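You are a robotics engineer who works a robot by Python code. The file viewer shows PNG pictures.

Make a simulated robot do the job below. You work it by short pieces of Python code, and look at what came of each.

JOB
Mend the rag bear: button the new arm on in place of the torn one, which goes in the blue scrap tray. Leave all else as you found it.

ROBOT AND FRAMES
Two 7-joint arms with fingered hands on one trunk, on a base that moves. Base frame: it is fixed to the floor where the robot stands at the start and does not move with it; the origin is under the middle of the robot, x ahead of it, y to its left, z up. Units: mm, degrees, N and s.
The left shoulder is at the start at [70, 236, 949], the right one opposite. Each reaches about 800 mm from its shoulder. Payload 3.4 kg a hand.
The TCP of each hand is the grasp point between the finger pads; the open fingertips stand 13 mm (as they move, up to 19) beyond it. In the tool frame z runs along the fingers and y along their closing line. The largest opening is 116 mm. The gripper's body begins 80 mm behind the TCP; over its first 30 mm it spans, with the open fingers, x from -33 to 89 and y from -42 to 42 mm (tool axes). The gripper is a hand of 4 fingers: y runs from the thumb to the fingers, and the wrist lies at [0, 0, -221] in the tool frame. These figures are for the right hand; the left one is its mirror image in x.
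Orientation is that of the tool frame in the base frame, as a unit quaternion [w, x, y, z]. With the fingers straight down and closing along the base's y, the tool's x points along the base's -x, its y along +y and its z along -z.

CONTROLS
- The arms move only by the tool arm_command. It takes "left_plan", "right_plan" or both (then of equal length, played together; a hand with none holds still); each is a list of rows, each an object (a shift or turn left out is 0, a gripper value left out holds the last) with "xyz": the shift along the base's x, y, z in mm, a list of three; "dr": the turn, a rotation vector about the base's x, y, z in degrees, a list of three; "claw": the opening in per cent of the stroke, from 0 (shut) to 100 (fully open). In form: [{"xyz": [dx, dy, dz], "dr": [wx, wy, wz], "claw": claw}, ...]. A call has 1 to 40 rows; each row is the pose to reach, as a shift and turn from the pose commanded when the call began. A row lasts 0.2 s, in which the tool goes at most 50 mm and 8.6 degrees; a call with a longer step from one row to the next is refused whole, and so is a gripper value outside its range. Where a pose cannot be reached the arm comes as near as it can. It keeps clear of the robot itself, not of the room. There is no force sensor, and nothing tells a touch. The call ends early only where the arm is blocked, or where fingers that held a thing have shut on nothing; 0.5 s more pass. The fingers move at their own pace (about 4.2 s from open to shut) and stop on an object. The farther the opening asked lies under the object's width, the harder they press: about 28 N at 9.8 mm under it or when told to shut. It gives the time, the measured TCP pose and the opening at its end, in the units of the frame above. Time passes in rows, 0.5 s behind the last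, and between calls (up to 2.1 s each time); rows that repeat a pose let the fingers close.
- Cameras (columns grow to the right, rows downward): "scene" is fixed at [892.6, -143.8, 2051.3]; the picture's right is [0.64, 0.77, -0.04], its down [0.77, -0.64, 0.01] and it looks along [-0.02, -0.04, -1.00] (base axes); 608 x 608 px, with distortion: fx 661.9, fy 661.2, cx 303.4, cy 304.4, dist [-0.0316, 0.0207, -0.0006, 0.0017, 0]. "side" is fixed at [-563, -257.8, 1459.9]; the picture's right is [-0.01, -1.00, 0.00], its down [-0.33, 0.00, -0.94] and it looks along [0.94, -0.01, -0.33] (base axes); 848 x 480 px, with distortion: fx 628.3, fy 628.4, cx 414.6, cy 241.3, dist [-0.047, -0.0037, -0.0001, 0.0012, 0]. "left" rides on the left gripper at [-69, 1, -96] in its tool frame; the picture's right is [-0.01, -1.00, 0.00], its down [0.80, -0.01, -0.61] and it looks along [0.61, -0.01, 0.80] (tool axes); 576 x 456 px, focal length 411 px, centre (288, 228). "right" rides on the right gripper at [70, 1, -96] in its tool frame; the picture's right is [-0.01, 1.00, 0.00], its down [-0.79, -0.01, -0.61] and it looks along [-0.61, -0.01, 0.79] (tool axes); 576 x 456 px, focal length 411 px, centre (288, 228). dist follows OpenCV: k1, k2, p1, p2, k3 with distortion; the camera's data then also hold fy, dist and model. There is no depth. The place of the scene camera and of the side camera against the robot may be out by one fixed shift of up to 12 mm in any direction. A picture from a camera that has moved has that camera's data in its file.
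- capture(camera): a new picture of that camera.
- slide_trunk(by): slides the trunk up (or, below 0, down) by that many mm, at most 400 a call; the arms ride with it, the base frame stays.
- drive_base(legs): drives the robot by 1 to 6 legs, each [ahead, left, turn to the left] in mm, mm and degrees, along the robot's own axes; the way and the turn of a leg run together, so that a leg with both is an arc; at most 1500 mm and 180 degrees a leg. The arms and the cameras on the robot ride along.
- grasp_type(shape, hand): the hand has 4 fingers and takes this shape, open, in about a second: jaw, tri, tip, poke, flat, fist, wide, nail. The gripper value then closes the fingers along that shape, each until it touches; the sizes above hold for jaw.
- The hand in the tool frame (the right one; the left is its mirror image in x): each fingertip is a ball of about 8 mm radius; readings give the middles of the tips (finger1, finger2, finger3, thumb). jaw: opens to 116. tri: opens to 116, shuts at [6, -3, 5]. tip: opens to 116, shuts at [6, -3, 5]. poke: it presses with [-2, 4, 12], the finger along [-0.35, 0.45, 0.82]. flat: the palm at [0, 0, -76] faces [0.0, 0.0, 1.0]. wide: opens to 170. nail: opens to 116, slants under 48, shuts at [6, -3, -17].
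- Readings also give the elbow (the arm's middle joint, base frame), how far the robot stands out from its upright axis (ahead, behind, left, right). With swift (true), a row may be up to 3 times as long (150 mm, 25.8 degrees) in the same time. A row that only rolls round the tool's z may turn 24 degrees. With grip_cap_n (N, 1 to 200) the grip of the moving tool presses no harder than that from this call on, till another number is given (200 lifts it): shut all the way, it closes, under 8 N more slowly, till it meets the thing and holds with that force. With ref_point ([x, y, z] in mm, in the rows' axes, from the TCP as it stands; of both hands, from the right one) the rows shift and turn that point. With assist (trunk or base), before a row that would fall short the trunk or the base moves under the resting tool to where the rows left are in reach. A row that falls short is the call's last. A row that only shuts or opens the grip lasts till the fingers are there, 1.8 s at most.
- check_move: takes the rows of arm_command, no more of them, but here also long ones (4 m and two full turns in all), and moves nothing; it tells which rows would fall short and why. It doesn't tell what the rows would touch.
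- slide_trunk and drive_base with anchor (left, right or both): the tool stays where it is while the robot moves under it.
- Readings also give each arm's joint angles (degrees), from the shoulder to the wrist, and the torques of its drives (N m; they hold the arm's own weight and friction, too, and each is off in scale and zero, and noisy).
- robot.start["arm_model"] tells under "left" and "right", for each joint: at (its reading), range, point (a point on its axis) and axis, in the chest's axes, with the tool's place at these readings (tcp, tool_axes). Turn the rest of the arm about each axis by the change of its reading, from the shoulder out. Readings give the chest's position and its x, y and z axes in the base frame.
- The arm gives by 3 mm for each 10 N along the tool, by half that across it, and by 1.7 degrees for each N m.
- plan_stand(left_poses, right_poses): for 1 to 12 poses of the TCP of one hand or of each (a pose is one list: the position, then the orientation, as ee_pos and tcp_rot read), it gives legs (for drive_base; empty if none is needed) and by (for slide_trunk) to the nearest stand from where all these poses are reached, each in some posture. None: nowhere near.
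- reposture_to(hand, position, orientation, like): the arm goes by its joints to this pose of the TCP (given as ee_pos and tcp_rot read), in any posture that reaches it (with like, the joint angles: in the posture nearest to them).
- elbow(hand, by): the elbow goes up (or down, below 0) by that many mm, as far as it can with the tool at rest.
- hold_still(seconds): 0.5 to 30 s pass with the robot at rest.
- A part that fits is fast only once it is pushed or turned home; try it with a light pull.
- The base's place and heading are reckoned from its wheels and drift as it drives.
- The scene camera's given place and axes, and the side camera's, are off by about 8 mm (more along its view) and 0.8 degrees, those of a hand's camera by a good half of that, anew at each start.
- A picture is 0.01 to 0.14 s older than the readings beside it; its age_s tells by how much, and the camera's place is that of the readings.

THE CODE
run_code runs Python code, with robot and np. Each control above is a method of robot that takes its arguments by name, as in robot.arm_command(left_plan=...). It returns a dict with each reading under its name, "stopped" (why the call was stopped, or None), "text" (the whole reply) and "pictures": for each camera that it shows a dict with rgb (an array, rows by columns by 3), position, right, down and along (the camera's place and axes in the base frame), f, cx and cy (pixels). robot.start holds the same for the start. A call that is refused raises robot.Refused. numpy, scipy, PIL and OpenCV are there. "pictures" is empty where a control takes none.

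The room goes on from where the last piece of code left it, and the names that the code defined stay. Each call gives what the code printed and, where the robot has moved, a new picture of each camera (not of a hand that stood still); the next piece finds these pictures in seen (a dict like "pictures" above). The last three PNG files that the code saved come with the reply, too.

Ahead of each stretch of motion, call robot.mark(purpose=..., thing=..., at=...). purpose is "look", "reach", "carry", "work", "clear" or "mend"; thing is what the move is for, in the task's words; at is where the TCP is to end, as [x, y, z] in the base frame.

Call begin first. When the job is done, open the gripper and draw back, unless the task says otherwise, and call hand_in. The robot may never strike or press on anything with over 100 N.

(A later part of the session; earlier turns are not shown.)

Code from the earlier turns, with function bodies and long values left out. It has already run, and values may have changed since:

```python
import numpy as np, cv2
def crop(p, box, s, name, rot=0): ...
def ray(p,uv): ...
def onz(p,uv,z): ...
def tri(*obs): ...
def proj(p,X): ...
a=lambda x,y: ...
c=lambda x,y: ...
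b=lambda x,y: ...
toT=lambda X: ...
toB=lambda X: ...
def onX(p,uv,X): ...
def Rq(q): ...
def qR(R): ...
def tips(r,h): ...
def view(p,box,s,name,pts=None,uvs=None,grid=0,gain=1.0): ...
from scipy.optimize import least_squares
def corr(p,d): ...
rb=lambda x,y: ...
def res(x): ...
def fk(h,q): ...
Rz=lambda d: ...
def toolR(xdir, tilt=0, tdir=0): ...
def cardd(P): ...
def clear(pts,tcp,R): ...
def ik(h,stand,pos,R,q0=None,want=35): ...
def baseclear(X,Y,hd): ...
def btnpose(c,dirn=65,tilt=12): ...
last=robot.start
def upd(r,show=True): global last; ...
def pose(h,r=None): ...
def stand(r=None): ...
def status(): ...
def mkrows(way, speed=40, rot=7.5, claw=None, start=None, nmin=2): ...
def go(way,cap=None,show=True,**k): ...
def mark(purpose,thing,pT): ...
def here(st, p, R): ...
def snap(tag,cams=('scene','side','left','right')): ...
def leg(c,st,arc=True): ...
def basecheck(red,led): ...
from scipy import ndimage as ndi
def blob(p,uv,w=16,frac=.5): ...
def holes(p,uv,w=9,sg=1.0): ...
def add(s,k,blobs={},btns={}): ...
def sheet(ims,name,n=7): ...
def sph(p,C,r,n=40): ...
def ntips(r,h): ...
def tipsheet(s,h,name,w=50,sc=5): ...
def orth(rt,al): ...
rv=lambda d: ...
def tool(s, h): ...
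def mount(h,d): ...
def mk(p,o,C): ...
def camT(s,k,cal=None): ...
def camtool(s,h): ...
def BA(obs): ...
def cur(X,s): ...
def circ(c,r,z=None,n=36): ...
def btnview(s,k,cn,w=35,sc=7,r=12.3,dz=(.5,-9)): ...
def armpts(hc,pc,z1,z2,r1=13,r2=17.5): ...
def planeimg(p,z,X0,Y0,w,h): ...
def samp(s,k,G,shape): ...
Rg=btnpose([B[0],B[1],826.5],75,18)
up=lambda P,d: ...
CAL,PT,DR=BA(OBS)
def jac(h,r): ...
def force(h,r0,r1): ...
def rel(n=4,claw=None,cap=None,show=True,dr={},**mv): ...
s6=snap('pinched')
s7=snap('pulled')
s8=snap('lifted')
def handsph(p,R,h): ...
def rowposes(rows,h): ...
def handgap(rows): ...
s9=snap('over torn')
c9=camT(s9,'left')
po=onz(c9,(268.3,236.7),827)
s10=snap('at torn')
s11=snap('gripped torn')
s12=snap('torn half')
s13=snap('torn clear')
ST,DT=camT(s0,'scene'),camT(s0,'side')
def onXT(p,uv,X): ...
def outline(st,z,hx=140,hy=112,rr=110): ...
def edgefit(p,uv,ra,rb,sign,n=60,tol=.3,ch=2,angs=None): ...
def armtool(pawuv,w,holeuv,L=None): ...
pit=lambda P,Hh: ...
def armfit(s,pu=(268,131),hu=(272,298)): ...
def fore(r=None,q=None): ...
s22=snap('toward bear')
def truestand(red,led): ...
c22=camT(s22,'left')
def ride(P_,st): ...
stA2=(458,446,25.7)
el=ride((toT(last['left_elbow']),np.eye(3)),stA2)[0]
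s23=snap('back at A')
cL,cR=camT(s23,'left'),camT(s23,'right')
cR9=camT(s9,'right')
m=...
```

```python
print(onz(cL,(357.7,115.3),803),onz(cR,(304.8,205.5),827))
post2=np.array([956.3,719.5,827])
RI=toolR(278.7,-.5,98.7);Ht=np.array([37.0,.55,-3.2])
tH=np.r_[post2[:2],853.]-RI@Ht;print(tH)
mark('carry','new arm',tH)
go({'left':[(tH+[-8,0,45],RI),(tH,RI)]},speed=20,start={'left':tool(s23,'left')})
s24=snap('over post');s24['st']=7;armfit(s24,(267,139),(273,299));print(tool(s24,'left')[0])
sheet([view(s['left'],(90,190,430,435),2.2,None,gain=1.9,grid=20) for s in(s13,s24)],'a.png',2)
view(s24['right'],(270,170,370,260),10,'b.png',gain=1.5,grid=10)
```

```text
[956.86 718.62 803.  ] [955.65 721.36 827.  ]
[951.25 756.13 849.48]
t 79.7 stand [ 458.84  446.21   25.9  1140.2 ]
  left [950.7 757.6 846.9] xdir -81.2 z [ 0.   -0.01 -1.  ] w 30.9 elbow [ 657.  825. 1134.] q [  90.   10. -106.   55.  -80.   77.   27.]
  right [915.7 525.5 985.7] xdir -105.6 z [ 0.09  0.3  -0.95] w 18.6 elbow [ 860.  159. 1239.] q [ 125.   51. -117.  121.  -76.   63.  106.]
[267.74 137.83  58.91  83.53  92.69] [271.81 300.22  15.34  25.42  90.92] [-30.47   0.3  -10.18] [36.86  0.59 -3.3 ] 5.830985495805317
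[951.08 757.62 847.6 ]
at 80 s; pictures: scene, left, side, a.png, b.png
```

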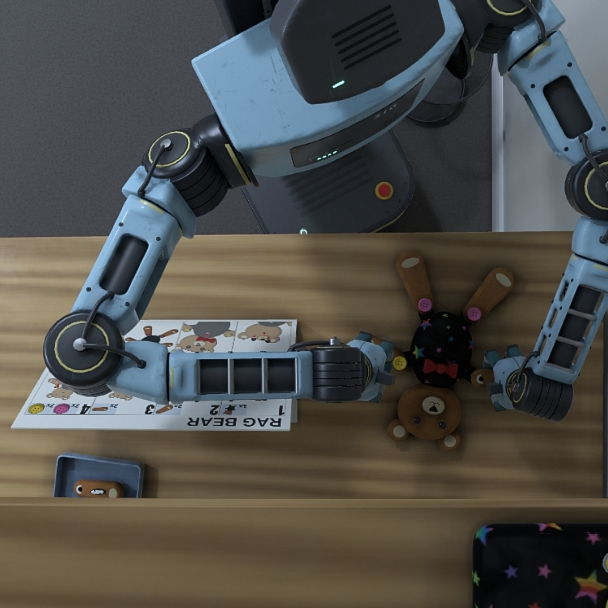

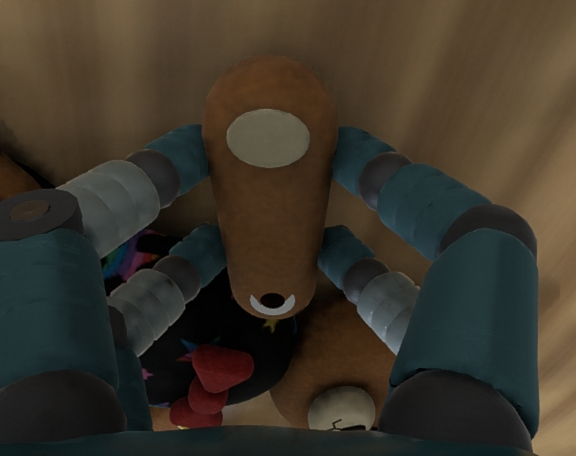

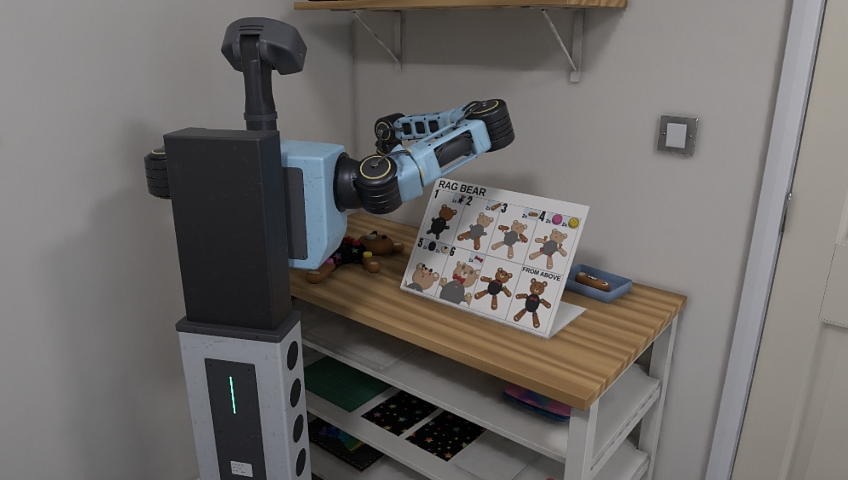

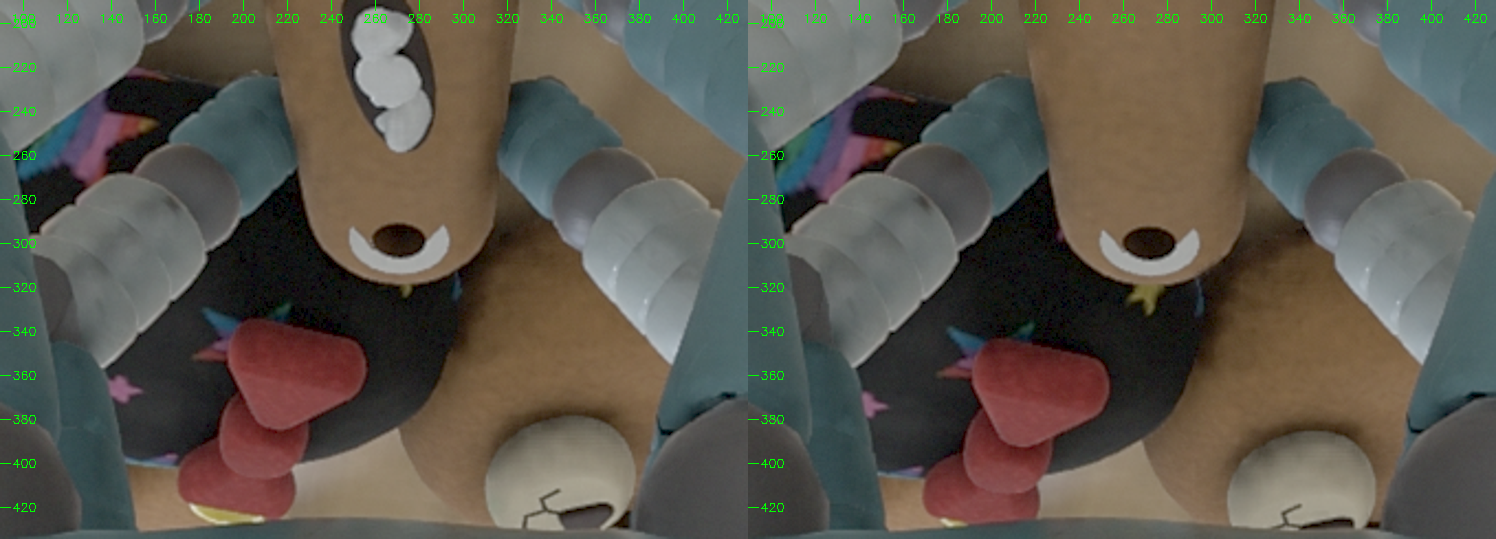

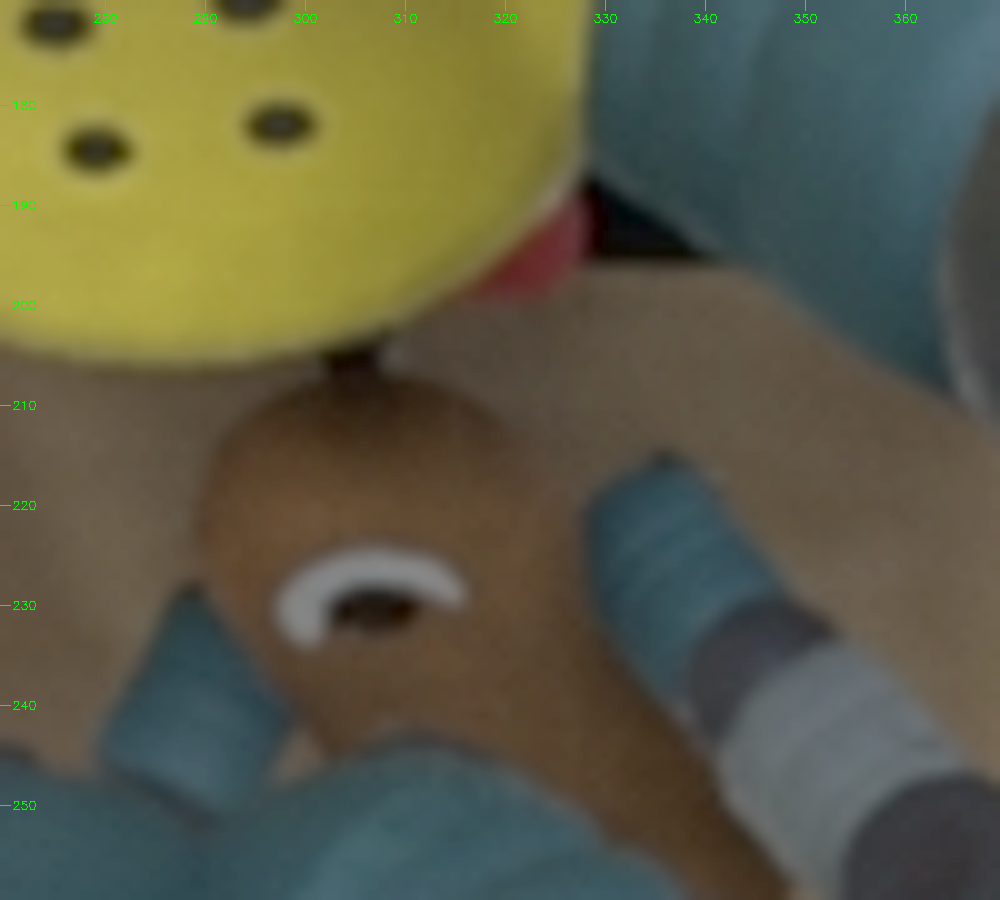

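```python
def track(pa,ua,pb,ub,w=8,sr=6,U=4):
    f=lambda p:ndi.gaussian_filter(np.sqrt(p['rgb'].astype(np.float32)),(.7,.7,0))
    def patch(p,u,w):
        g=np.arange(-w*U,w*U+1)/U;X,Y=np.meshgrid(u[0]+g,u[1]+g);return cv2.remap(f(p),X.astype(np.float32),Y.astype(np.float32),cv2.INTER_CUBIC)
    M=cv2.matchTemplate(patch(pb,ub,w+sr),patch(pa,ua,w),cv2.TM_CCOEFF_NORMED);y,x=np.unravel_index(M.argmax(),M.shape)
    if min(x,y)==0 or max(x,y)==M.shape[0]-1:return None,0
    dx=.5*(M[y,x-1]-M[y,x+1])/(M[y,x-1]-2*M[y,x]+M[y,x+1]);dy=.5*(M[y-1,x]-M[y+1,x])/(M[y-1,x]-2*M[y,x]+M[y+1,x])
    return np.array(ub)+np.array([x+dx,y+dy])/U-sr,M.max()
FE={'pink':((234.5,268),827.5,12,'10 11 12'),'yel':((266.5,298),830,12,'10 11 12'),'yelb':((266,309),833,4,'10 11 12 24'),'bluetip':((182,318),842,6,'10 11 12 13 24'),'greentip':((215,314),841,5,'10 11 12 13 24'),
'redtip':((180,336),843,6,'10 11 12 13 24'),'pink3':((149,352),843,5,'13 24'),'bowR':((245,333),850,9,'12 13 24'),'bowB':((214,367),858,7,'13 24'),'mouth':((331,399),862,5,'13 24'),'blue':((290.5,308),825,5,'10 11 12 13 24'),
'neck':((267,372),822,7,'13 24'),'snL':((312,376),852,8,'13 24'),'snR':((358,371),852,8,'13 24'),'big':((140,216),829,5,'13 24'),'bowfar':((219,392),850,7,'13 24')}
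VS={'9':s9,'10':s10,'11':s11,'12':s12,'13':s13,'24':s24};FO=[];X0={}
for n,(u,z,w,vs) in FE.items():
    X=onz(c9,u,z);X0[n]=X;FO.append(('9',n,np.array(u,float)));u13=None
    for v in vs.split():
        if v=='24':
            if u13 is not None:u2,sc=track(s13['left'],u13,s24['left'],u13+[-2,7.5],w)
            else:u2,sc=track(s9['left'],u,s24['left'],proj(camT(s13,'left'),X)[0]+[-4,10],w)
        else:u2,sc=track(s9['left'],u,VS[v]['left'],proj(camT(VS[v],'left'),X)[0],w,7)
        if sc>.85:
            FO.append((v,n,u2))
            if v=='13':u13=u2
        print(n,v,u2,round(float(sc),2),end=' | ')
    print()
FO+=[('9','post',np.array([268.3,236.7])),('10','post',np.array([272.7,310.5])),('11','post',np.array([271.7,310.5]))];X0['post']=po
def reg(FO,VS,free):
    ns=list(X0);vk=list(VS);o_,C_=mount('left',CAL['left']);T0={v:tool(VS[v],'left') for v in vk}
    def poses(x): return {v:(T0[v][0]+x[6*i:6*i+3],rv(x[6*i+3:6*i+6])@T0[v][1]) for i,v in enumerate(vk)}
    def f(x):
        P=x[6*len(vk):].reshape(-1,3);T=poses(x);out=[]
        for v,n,u in FO:
            p,R=T[v];cc=C_.T@(R.T@(P[ns.index(n)]-p)-o_);out+=list((cc[:2]/cc[2]*411+[288,228]-u)/.35)
        for i,v in enumerate(vk):out+=list(x[6*i:6*i+6]/([50,50,.6,.1,.1,1] if v in free else [.8,.8,.6,.1,.1,.15]))
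        out+=[(P[j][2]-X0[n][2])/(.5 if n=='post' else 6) for j,n in enumerate(ns)]
        return np.array(out)
    so=least_squares(f,np.r_[np.zeros(6*len(vk)),np.concatenate([X0[n] for n in ns])],loss='soft_l1',f_scale=1.5);T=poses(so.x);Pp=so.x[6*len(vk):].reshape(-1,3)[ns.index('post')]
    print('cost',so.cost,len(so.fun)-len(so.x))
    for v in vk:print(v,'post in tool',T[v][1].T@(Pp-T[v][0]),so.x[6*vk.index(v):][:6])
    return T,Pp
T,Pp=reg(FO,VS,['24'])
for v in('11','12','13'):print(v,'torn hole - post',T[v][0]+T[v][1]@[35.6,.92,-3.8]-Pp)
print('new hole - post',T['24'][0]+T['24'][1]@Ht-Pp)
cR=camT(s23,'right');pr=onz(cR,(304.8,205.5),827)
for dz in(22,23,24,25):print(dz,onz(cR,(307,230.4),827+dz)-pr)
print(track(s23['right'],(295,74),s24['right'],(295,74),14))
```

```text
pink 10 [230.14 344.37] 0.88 | pink 11 [230.09 344.36] 0.89 | pink 12 [234.2  314.97] 0.59 | 
yel 10 [269.19 377.05] 0.9 | yel 11 [269.09 377.02] 0.91 | yel 12 [271.67 344.37] 0.96 | 
yelb 10 [268.52 390.28] 0.98 | yelb 11 [268.45 390.09] 0.99 | yelb 12 [271.02 356.73] 0.99 | yelb 24 [270.28 330.64] 0.99 | 
bluetip 10 [165.26 405.56] 0.99 | bluetip 11 [165.04 405.43] 0.98 | bluetip 12 [175.1  369.39] 0.99 | bluetip 13 [184.43 332.59] 0.99 | bluetip 24 [182.73 341.05] 0.99 | 
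greentip 10 [206.07 401.03] 0.95 | greentip 11 [206.06 400.94] 0.94 | greentip 12 [213.07 365.23] 0.95 | greentip 13 [219.01 328.6 ] 0.96 | greentip 24 [217.11 337.46] 0.96 | 
redtip 10 [164.02 423.08] 0.98 | redtip 11 [164.23 422.89] 0.97 | redtip 12 [173.07 387.45] 0.99 | redtip 13 [182.08 350.75] 0.99 | redtip 24 [180.88 358.57] 0.99 | 
pink3 13 [148.94 366.92] 1.0 | pink3 24 [147.97 373.96] 1.0 | 
bowR 12 [247.89 385.88] 0.98 | bowR 13 [250.83 348.19] 0.99 | bowR 24 [248.5  356.55] 0.99 | 
bowB 13 [217.84 383.9 ] 0.99 | bowB 24 [215.93 391.69] 0.99 | 
mouth 13 [339.53 415.85] 0.98 | mouth 24 [336.58 422.42] 0.98 | 
blue 10 [297.03 381.77] 0.91 | blue 11 [296.84 381.8 ] 0.91 | blue 12 [297.55 351.32] 0.97 | blue 13 [297.17 320.88] 0.92 | blue 24 [294.69 328.19] 0.9 | 
neck 13 [271.48 386.11] 1.0 | neck 24 [269.71 391.69] 1.0 | 
snL 13 [319.52 391.9 ] 0.97 | snL 24 [315.8  398.93] 0.96 | 
snR 13 [367.86 386.06] 0.99 | snR 24 [364.66 392.76] 0.99 | 
big 13 [142.16 224.02] 0.95 | big 24 [138.23 229.07] 0.98 | 
bowfar 13 [221.86 406.39] 0.94 | bowfar 24 [220.54 412.4 ] 0.97 | 
cost 37.827754286270086 100
9 post in tool [36.16  3.22 32.18] [-0.41  0.12 -0.12  0.03 -0.02  0.03]
10 post in tool [34.79  0.14 -9.86] [-0.05 -0.36  0.12 -0.01  0.    0.05]
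11 post in tool [35.06  0.3  -9.64] [ 0.16 -0.09  0.23 -0.    0.02 -0.06]
12 post in tool [34.24 -0.33  4.85] [ 0.36 -0.17 -0.52  0.   -0.05 -0.01]
13 post in tool [34.43 -0.35 22.73] [-0.06  0.53  0.44  0.01  0.08 -0.01]
24 post in tool [38.17  0.58 20.79] [-6.36  2.11 -0.14 -0.03 -0.01  0.21]
11 torn hole - post [-0.52 -0.62 -5.84]
12 torn hole - post [-1.05 -1.54  8.65]
13 torn hole - post [-1.12 -1.38 26.53]
new hole - post [-0.24  1.41 23.97]
22 [ 0.78  8.51 22.  ]
23 [ 0.44  7.06 23.  ]
24 [ 0.11  5.61 24.  ]
25 [-0.23  4.16 25.  ]
(array([295.11,  74.8 ]), np.float32(0.98265827))
at 80 s; pictures: none, as the robot has not moved
```

```python
mark('carry','new arm',tH+[0,0,-32])
rel(4,left=[.1,-2.0,-5])
s25=snap('at post');s25['st']=7;armfit(s25,(267,139),(273,299));r25=last
def addview(v,s,ref,shift):
    global FO
    VS[v]=s;FO=[o for o in FO if o[0]!=v];new=[]
    for vv,n,u in FO:
        if vv==ref and n in FE:
            u2,sc=track(VS[ref]['left'],u,s['left'],u+shift,FE[n][2])
            if sc>.93 and u2[1]+FE[n][2]<427:new.append((v,n,u2))
    FO+=new;print([o[1] for o in new])
addview('25',s25,'24',np.array([-1,7]))
T,Pp=reg(FO,VS,['24','25']);print('new hole - post',T['25'][0]+T['25'][1]@Ht-Pp)
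view(s25['right'],(270,170,370,260),10,'b.png',gain=1.5,grid=10)
```

```text
t 80.7 stand [ 458.84  446.21   25.9  1140.2 ]
  left [950.8 756.3 844.1] xdir -81.2 z [ 0.   -0.01 -1.  ] w 30.9 elbow [ 660.  823. 1129.] q [  90.   10. -106.   55.  -81.   76.   27.]
  right [915.7 525.5 985.7] xdir -105.6 z [ 0.09  0.3  -0.95] w 18.6 elbow [ 860.  159. 1239.] q [ 125.   51. -117.  121.  -76.   63.  106.]
[267.72 137.82  58.86  83.59  92.75] [271.81 300.22  15.32  25.45  90.81] [-30.51   0.3  -10.24] [36.82  0.59 -3.33] 5.858391412069237
['yelb', 'bluetip', 'greentip', 'redtip', 'pink3', 'bowR', 'bowB', 'blue', 'neck', 'snL', 'snR', 'big', 'bowfar']
cost 62.9281482160735 126
9 post in tool [36.18  3.21 32.2 ] [-0.43  0.1  -0.09  0.02  0.01  0.05]
10 post in tool [34.81  0.14 -9.84] [-0.05 -0.38  0.13 -0.01 -0.    0.05]
11 post in tool [35.08  0.31 -9.63] [ 0.16 -0.11  0.24 -0.01  0.01 -0.06]
12 post in tool [34.27 -0.32  4.87] [ 0.35 -0.18 -0.5   0.   -0.05 -0.01]
13 post in tool [34.55 -0.29 22.87] [-0.03  0.62  0.59  0.03  0.06 -0.02]
24 post in tool [38.53  0.71 21.09] [-6.25  2.46  0.17 -0.01 -0.01  0.14]
25 post in tool [37.04 -0.25 16.84] [-6.84  2.43 -0.59 -0.03 -0.01  0.04]
new hole - post [-0.82  0.11 20.04]
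at 81 s; pictures: scene, left, side, b.png
```

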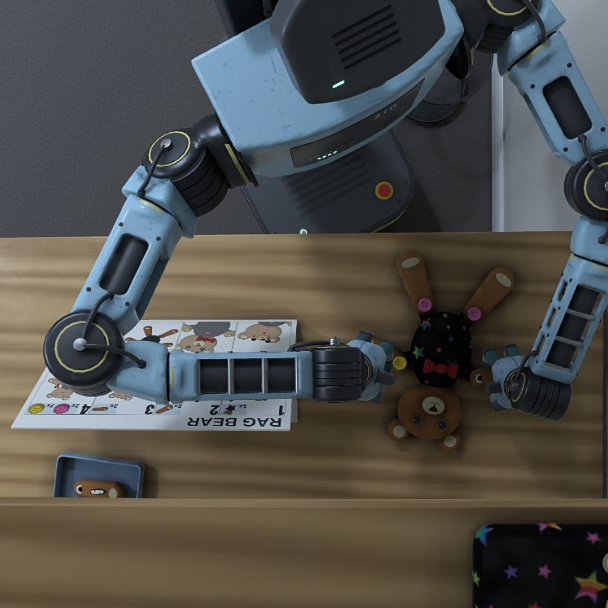

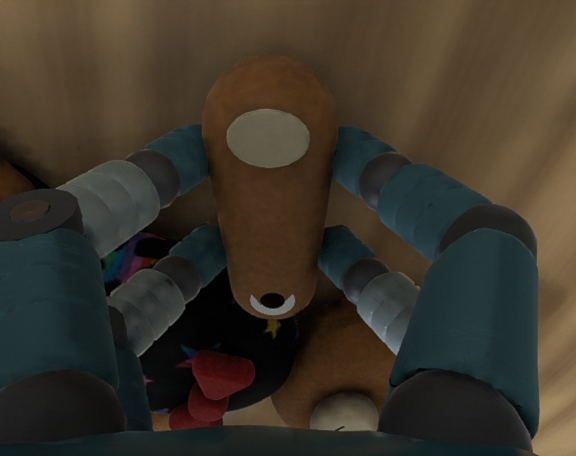

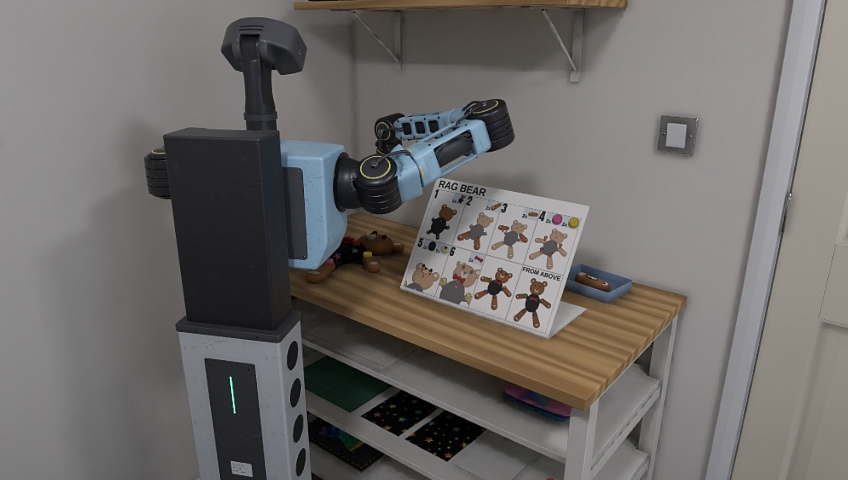

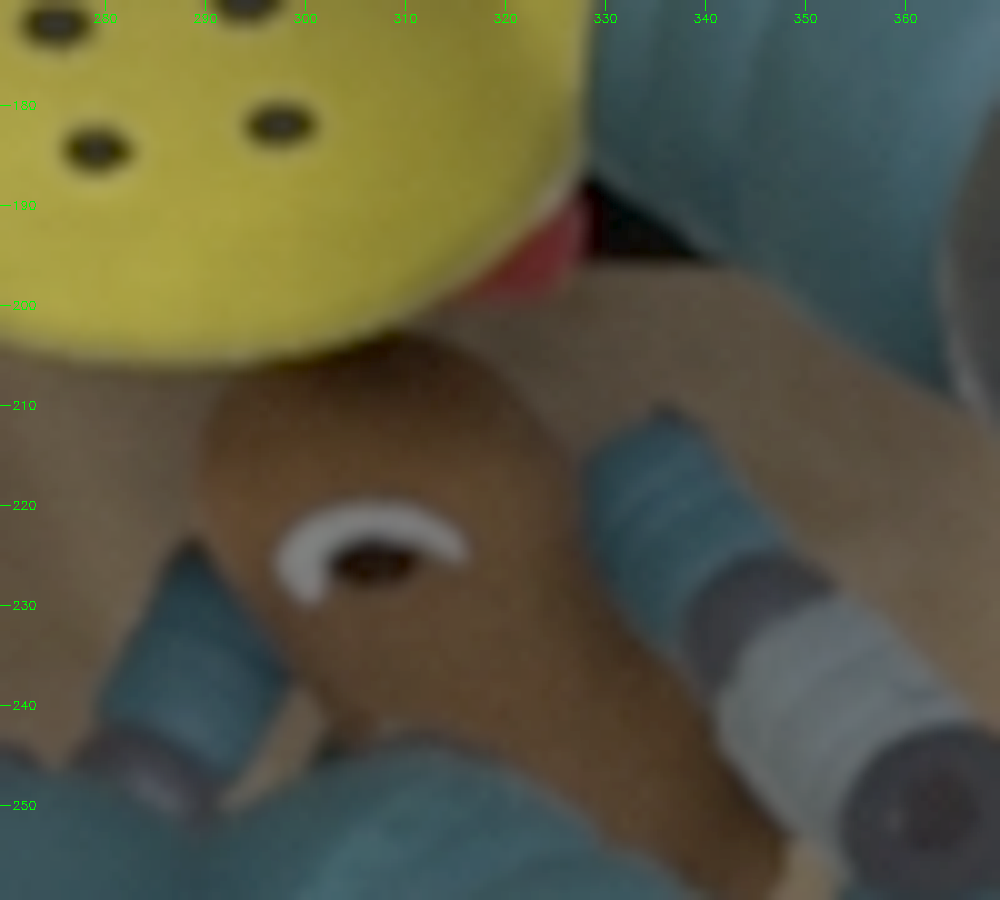

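```python
def path(h,pts,**kw):
    return upd(robot.arm_command(**{h+'_plan':[{'xyz':toB(p).tolist()} for p in pts]},**kw))
path('left',[[.7,-.8,-z] for z in(.7,1.7,3,4.5,6.5,9,12)])
s26=snap('half on');s26['st']=7;armfit(s26,(267,139),(273,299));print(force('left',r25,last),tool(s26,'left')[0],last['left_fingertips'])
addview('26',s26,'12',np.array([-1,3]))
T,Pp=reg(FO,VS,['24','25','26']);print('new hole - post',T['26'][0]+T['26'][1]@Ht-Pp)
sheet([view(s['left'],(160,190,390,435),3,None,gain=1.7,grid=20) for s in(s12,s26)],'a.png',2)
```

```text
t 82.6 stand [ 458.84  446.21   25.9  1140.2 ]
  left [950.9 755.1 830.1] xdir -81.2 z [ 0.   -0.01 -1.  ] w 30.9 elbow [ 659.  823. 1126.] q [  88.    9. -106.   54.  -81.   75.   27.]
  right [915.7 525.5 985.6] xdir -105.6 z [ 0.09  0.3  -0.95] w 18.7 elbow [ 860.  159. 1239.] q [ 125.   51. -117.  121.  -76.   63.  106.]
[267.74 137.85  58.77  83.51  92.73] [271.79 300.22  15.33  25.46  90.74] [-30.46   0.3  -10.16] [36.87  0.6  -3.29] 5.8312180445248
[-2.15  0.53  1.68] [951.79 754.88 830.93] [[-18.5, 22.2, 4.4], [19.3, 21.2, 3.8], [19.5, -21.2, 4.8], [-19.5, -21.9, 4.0]]
['yel', 'yelb', 'bluetip', 'greentip', 'redtip', 'bowR', 'blue']
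cost 63.99430368878872 140
9 post in tool [36.21  3.22 32.24] [-0.43  0.1  -0.04  0.02  0.01  0.05]
10 post in tool [34.85  0.14 -9.81] [-0.06 -0.38  0.18 -0.01  0.    0.05]
11 post in tool [35.12  0.31 -9.59] [ 0.15 -0.11  0.29 -0.01  0.02 -0.06]
12 post in tool [34.3  -0.32  4.9 ] [ 0.35 -0.19 -0.46  0.   -0.05 -0.01]
13 post in tool [34.59 -0.28 22.91] [-0.02  0.63  0.64  0.02  0.06 -0.03]
24 post in tool [38.57  0.72 21.12] [-6.25  2.46  0.22 -0.01 -0.01  0.13]
25 post in tool [37.08 -0.24 16.88] [-6.84  2.44 -0.54 -0.03 -0.    0.03]
26 post in tool [35.57  0.54  3.94] [-6.61  2.04 -0.29  0.01 -0.02  0.02]
new hole - post [ 0.19 -1.34  7.15]
at 83 s; pictures: scene, left, side, a.png
```

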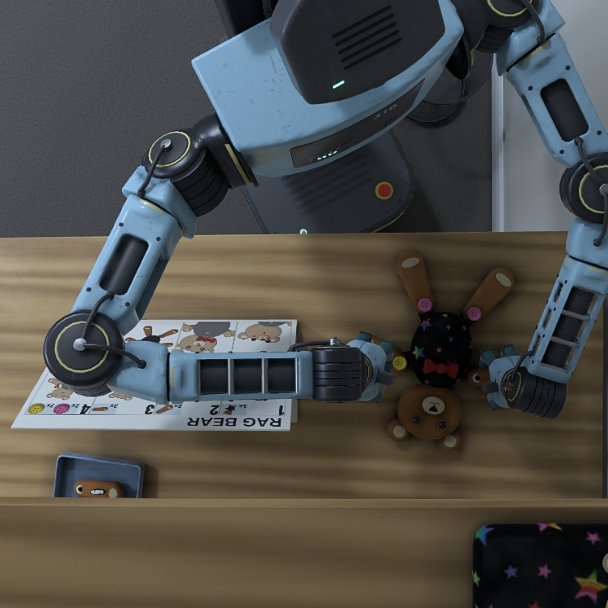

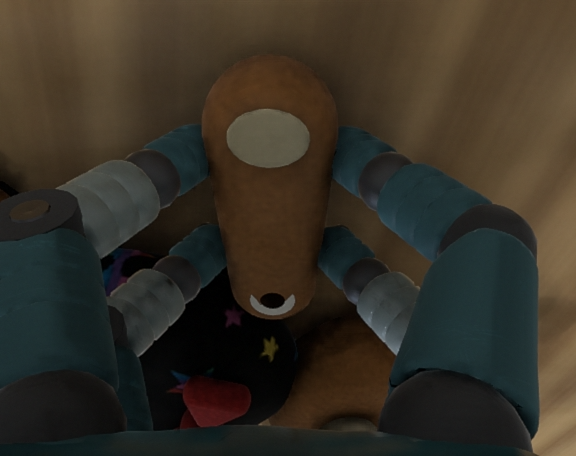

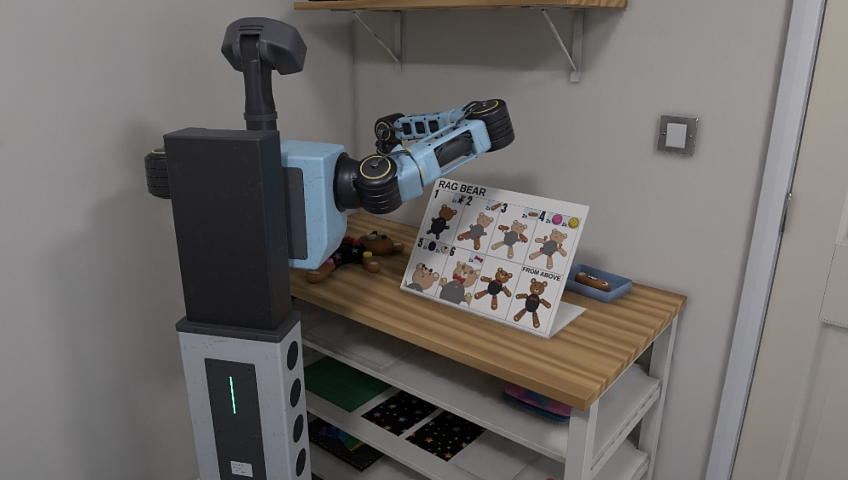

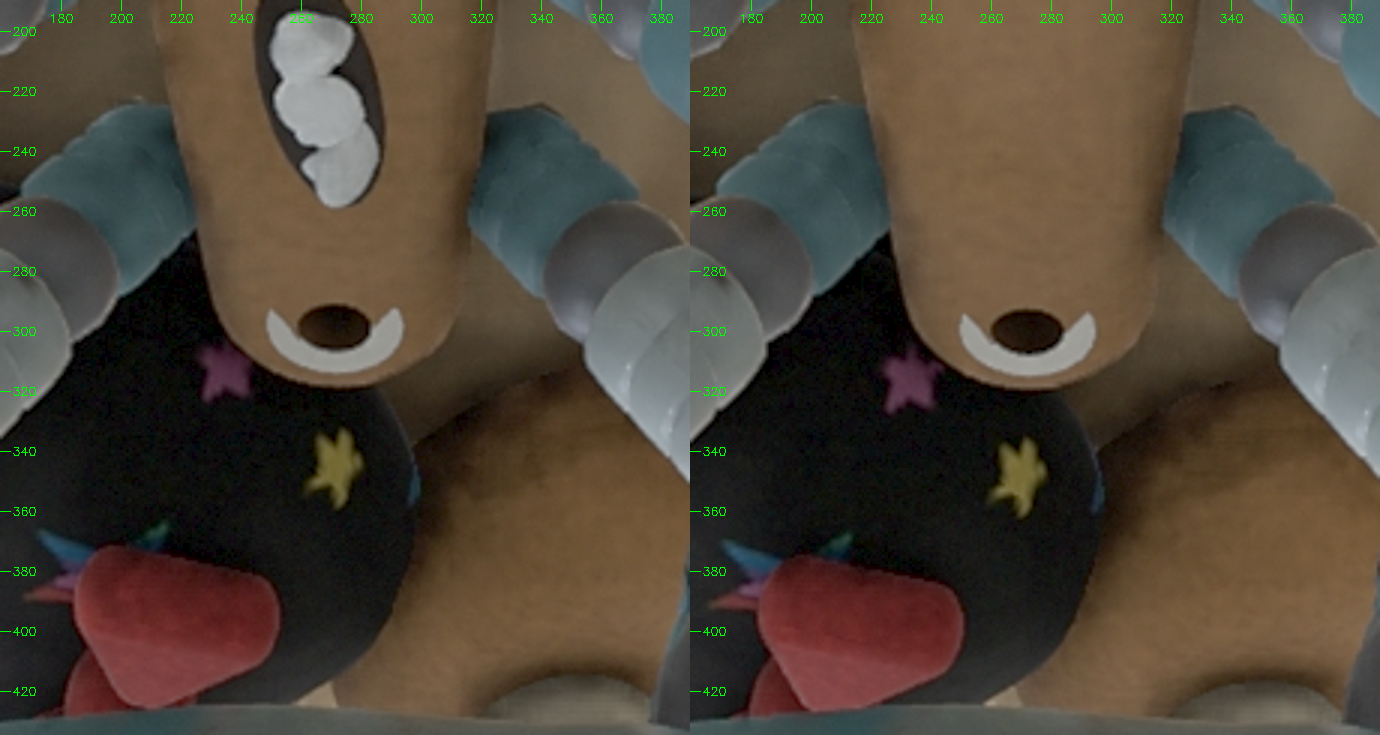

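```python
r26=last
mark('work','new arm',tH+[0,0,-33])
rel(6,left=[0,.5,-15])
s27=snap('arm on');s27['st']=7;print(force('left',r26,last),tool(s27,'left')[0],last['left_fingertips'])
sheet([view(s['left'],(200,250,340,400),5,None,gain=1.7,grid=20) for s in(s11,s27)],'a.png',2)
```

```text
t 84.4 stand [ 458.84  446.21   25.9  1140.1 ]
  left [952.  755.  816.6] xdir -81.3 z [ 0.   -0.01 -1.  ] w 30.9 elbow [ 657.  817. 1120.] q [  87.    8. -106.   52.  -82.   74.   26.]
  right [915.6 524.9 985.7] xdir -105.6 z [ 0.09  0.3  -0.95] w 18.7 elbow [ 860.  159. 1239.] q [ 125.   51. -117.  121.  -76.   63.  106.]
[ 1.64  1.64 -3.5 ] [951.6  754.6  816.37] [[-18.5, 22.2, 4.4], [19.3, 21.2, 3.8], [19.5, -21.2, 4.8], [-19.5, -21.9, 4.0]]
at 84 s; pictures: scene, left, side, a.png
```

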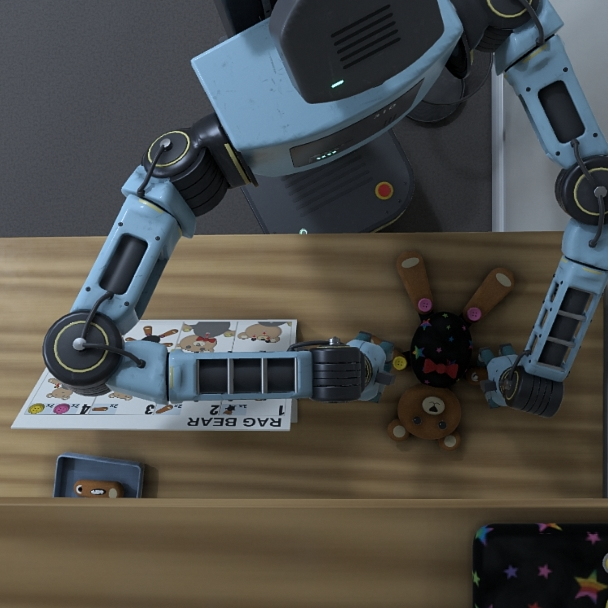

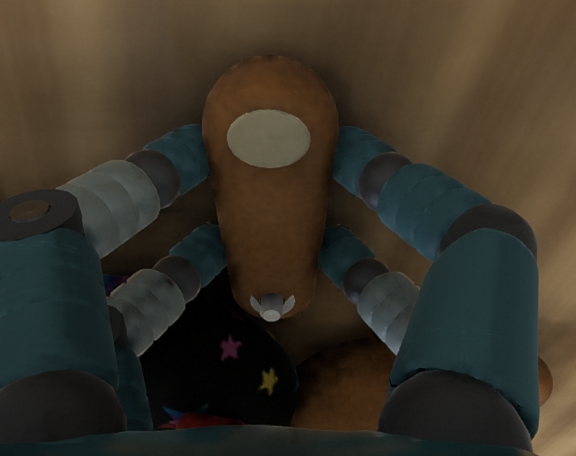

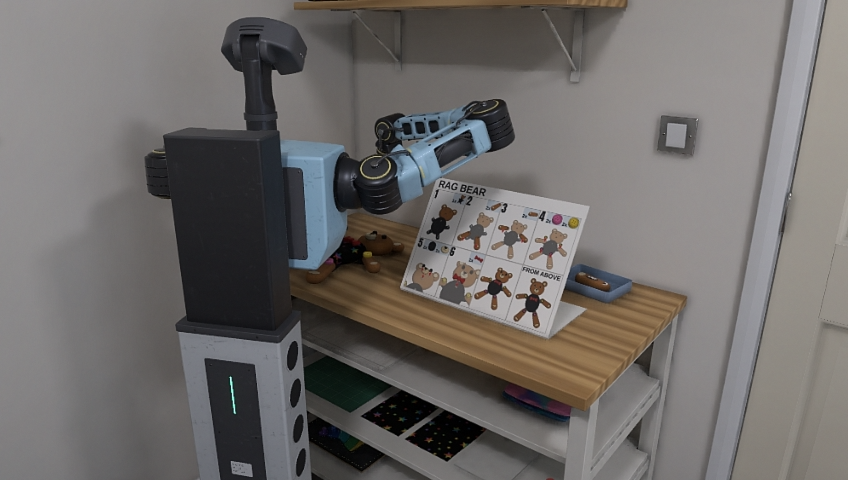

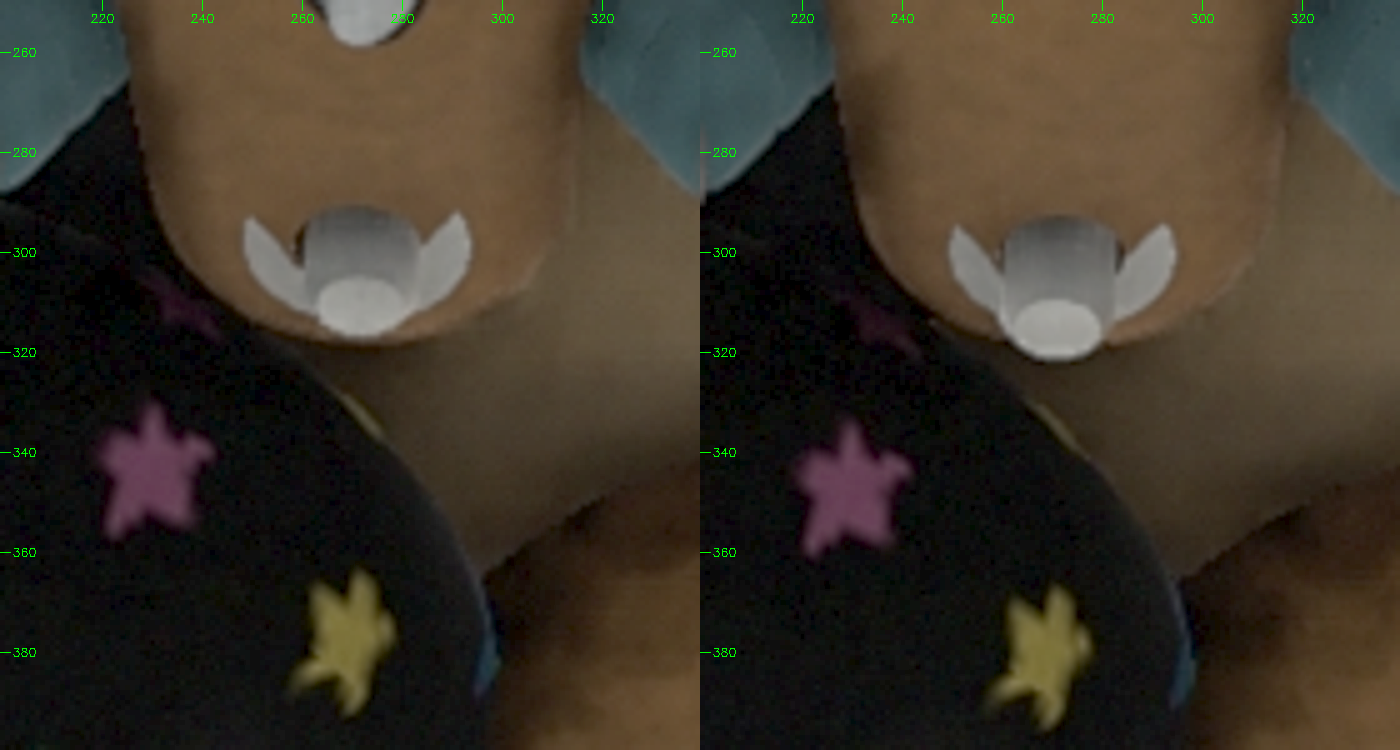

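```python
o_=np.array([5.8,-2.3,0])
mark('clear','new arm',np.array([845,672,895.])+o_)
upd(robot.arm_command(left_plan=[{'claw':46}]))
s28=snap('arm released');s28['st']=7
assert last['left_grip_width']>48
Rh=(np.array([954.6,737.3,862.])+o_,Rg[1])
pl=pose('left')
way={'left':[up(pl,45),(np.array([885,728,900.])+o_,toolR(283,16,20)),(np.array([840,675,895.])+o_,toolR(289,36,20))]}
rows=mkrows(way,speed=22);n=len(rows['left_plan'])
rr=mkrows({'right':[(np.array([972,655,945.])+o_,Rg[1]),up(Rh,18),Rh]},speed=22,start={'right':tool(s28,'right')})['right_plan']
lag=4;rr=[{'xyz':[0,0,0],'dr':[0,0,0]}]*lag+rr
N=max(n,len(rr));rows={'left_plan':rows['left_plan']+[rows['left_plan'][-1]]*(N-n),'right_plan':rr+[rr[-1]]*(N-len(rr))}
g=handgap(rows);print(n,len(rr),g)
assert g.min()>=5 and 'every row is in reach' in robot.check_move(**rows)['text']
mark('carry','yellow button',Rh[0])
upd(robot.arm_command(**rows))
s29=snap('button over post');s29['st']=7
print(tool(s29,'right')[0],holes(s29['right'],(287,176),18,2))
sheet([view(s['right'],(220,30,360,220),5,None,gain=1.6,grid=10) for s in(s8,s29)],'a.png',2)
view(s28['left'],(160,80,390,340),3,'b.png',gain=1.5,grid=20)
```

```text
t 86.0 stand [ 458.84  446.21   25.9  1140.1 ]
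  left [950.5 755.7 816.7] xdir -81.3 z [ 0.   -0.01 -1.  ] w 53.3 elbow [ 657.  817. 1120.] q [  87.    8. -107.   52.  -82.   74.   26.]
  right [915.7 525.5 985.7] xdir -105.7 z [ 0.08  0.3  -0.95] w 18.7 elbow [ 860.  159. 1239.] q [ 125.   51. -117.  121.  -76.   63.  106.]
12 19 [146. 142. 140. 136. 112.  84.  59.  47.  49.  40.  40.  35.  27.  25.
  23.  21.  20.  20.  22.]
t 91.2 stand [ 458.84  446.21   25.9  1137.4 ]
  left [846.1 671.5 895.7] xdir -70.8 z [ 0.55  0.2  -0.81] w 52.9 elbow [ 607.  883. 1195.] q [ 105.   25. -115.  125. -127.   72.  104.]
  right [960.3 736.8 861.7] xdir -105.1 z [ 0.08  0.3  -0.95] w 18.7 elbow [ 872.  383. 1160.] q [  97.    6. -114.   66.  -76.   54.   98.]
[960.38 736.42 861.95] [[278.99 184.72]
 [274.93 172.17]
 [293.92 169.47]
 [297.44 182.26]]
at 91 s; pictures: scene, right, left, side, a.png, b.png
```

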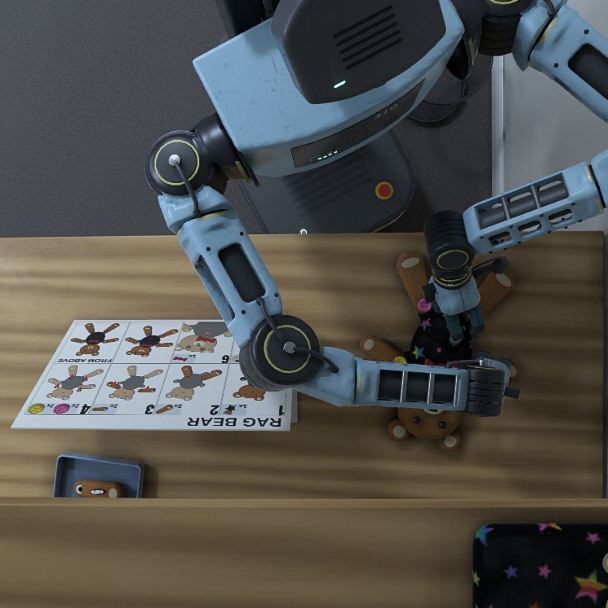

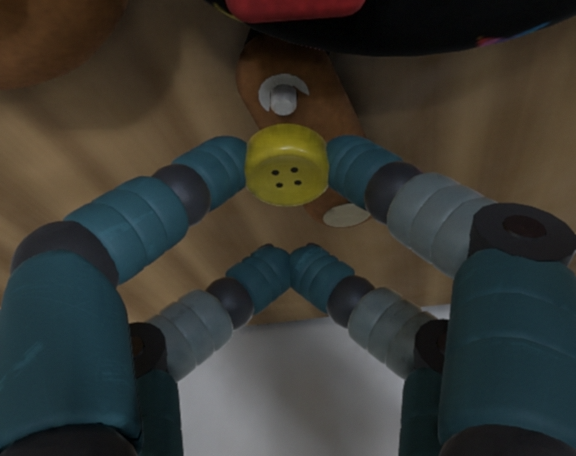

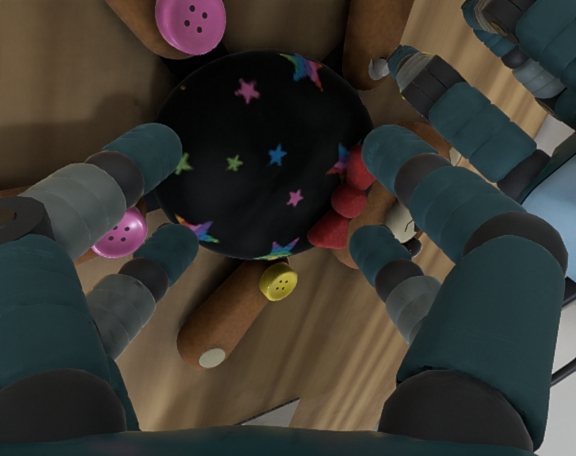

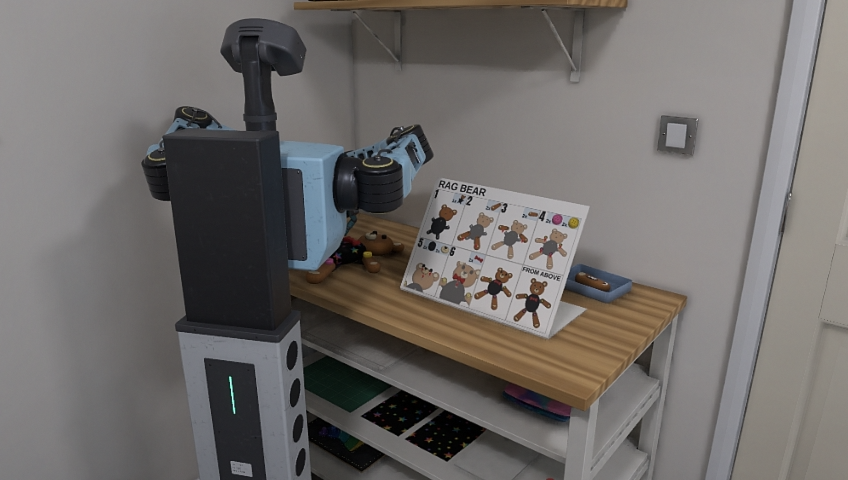

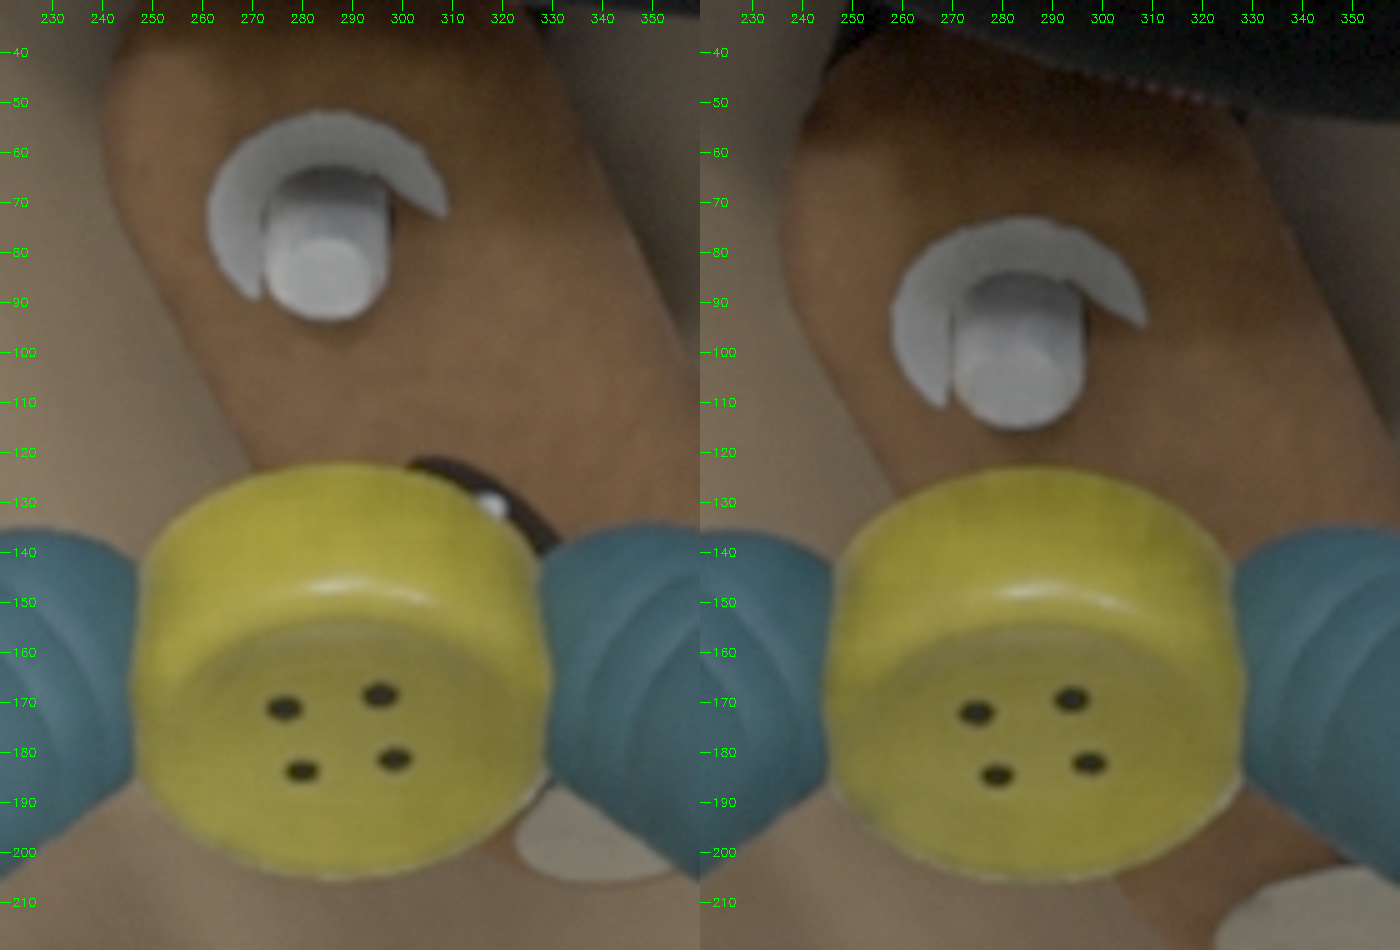

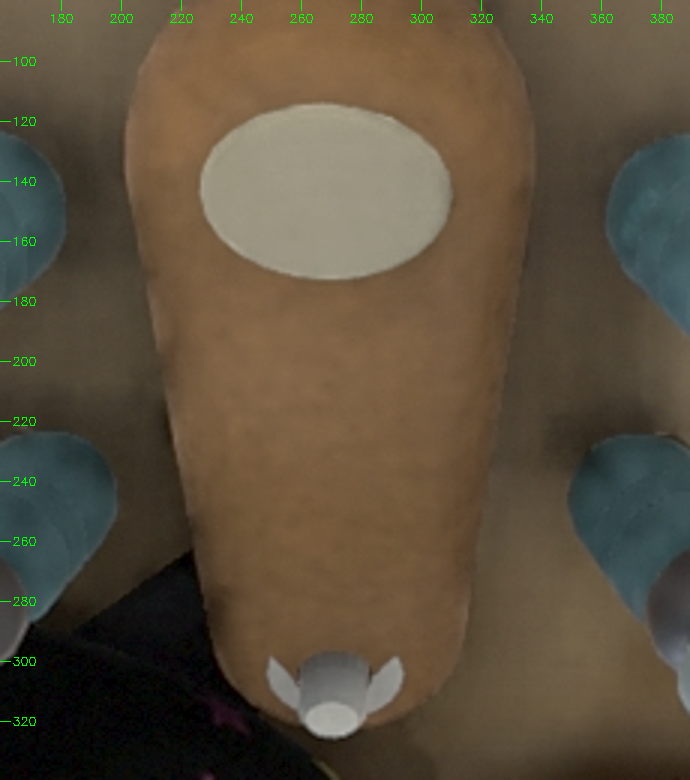

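```python
cr=camtool(s29,'right');p6,R6=tool(s6,'right')
b6=R6.T@(onz(camT(s6,'right'),holes(s6['right'],(287,176),18,2).mean(0),831.3)-p6);depb=(b6-cr['position'])@cr['along'];print(b6)
def btntool(s):
    hs=holes(s['right'],(287,176),22,2);o,v=ray(cr,hs.mean(0));return o+v*depb/(v@cr['along'])
def btnoff(s,upost):
    p,R=tool(s,'right');return p+R@btntool(s)-onz(camT(s,'right'),upost,827)
u29,sc=track(s8['right'],(285,84.5),s29['right'],(283,106),13);print(u29,sc)
print('s8',btnoff(s8,(285,84.5)),tool(s8,'right')[0]-p6)
print('s29',btnoff(s29,u29),btntool(s29))
# eyelet rim as a second check
for s,u in((s7,(286,99.3)),(s8,(285.5,51.5)),(s29,(284,72.7))):
    p,R=tool(s,'right');print(s['tag'],p+R@btntool(s)-onz(camT(s,'right'),u,821))
```

```text
[17.7  -0.28 -0.6 ]
[283.74 105.99] 0.9770461
s8 [-0.91 -0.82 41.09] [ 0.44 -1.19 36.79]
s29 [-0.82 -0.46 30.25] [17.52 -0.48 -0.73]
pulled [ 1.37  6.1  24.31]
lifted [ 1.51  6.87 47.09]
button over post [ 1.44  6.98 36.25]
at 91 s; pictures: none, as the robot has not moved
```

```python
r29=last
mark('work','yellow button',Rh[0]+[0,0,-26])
path('right',[[.6,.4,-z] for z in(3,8,13,16.5,18.5,20,21.5,23,24.5)])
s30=snap('button on');s30['st']=7
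print(force('right',r29,last),tool(s30,'right')[0],holes(s30['right'],(287,176),22,2),last['right_fingertips'])
sheet([view(s['right'],(200,70,380,250),4,None,gain=1.6,grid=20) for s in(s6,s30)],'a.png',2)
```

```text
t 93.6 stand [ 458.84  446.21   25.9  1138.7 ]
  left [845.9 671.4 895.8] xdir -70.8 z [ 0.55  0.2  -0.81] w 52.9 elbow [ 607.  883. 1195.] q [ 105.   25. -115.  125. -127.   72.  104.]
  right [960.4 735.8 837.9] xdir -105.1 z [ 0.08  0.3  -0.95] w 18.7 elbow [ 871.  388. 1150.] q [  95.    4. -117.   64.  -76.   51.   98.]
[-0.13  0.51 -1.2 ] [961.36 735.88 837.08] [[279.35 185.  ]
 [275.03 172.56]
 [294.12 169.76]
 [297.7  182.47]] [[19.0, 16.5, 3.8], [-19.2, 6.2, -0.2], [-18.5, -5.7, 0.0], [19.0, -16.7, 3.8]]
at 94 s; pictures: scene, right, side, a.png
```

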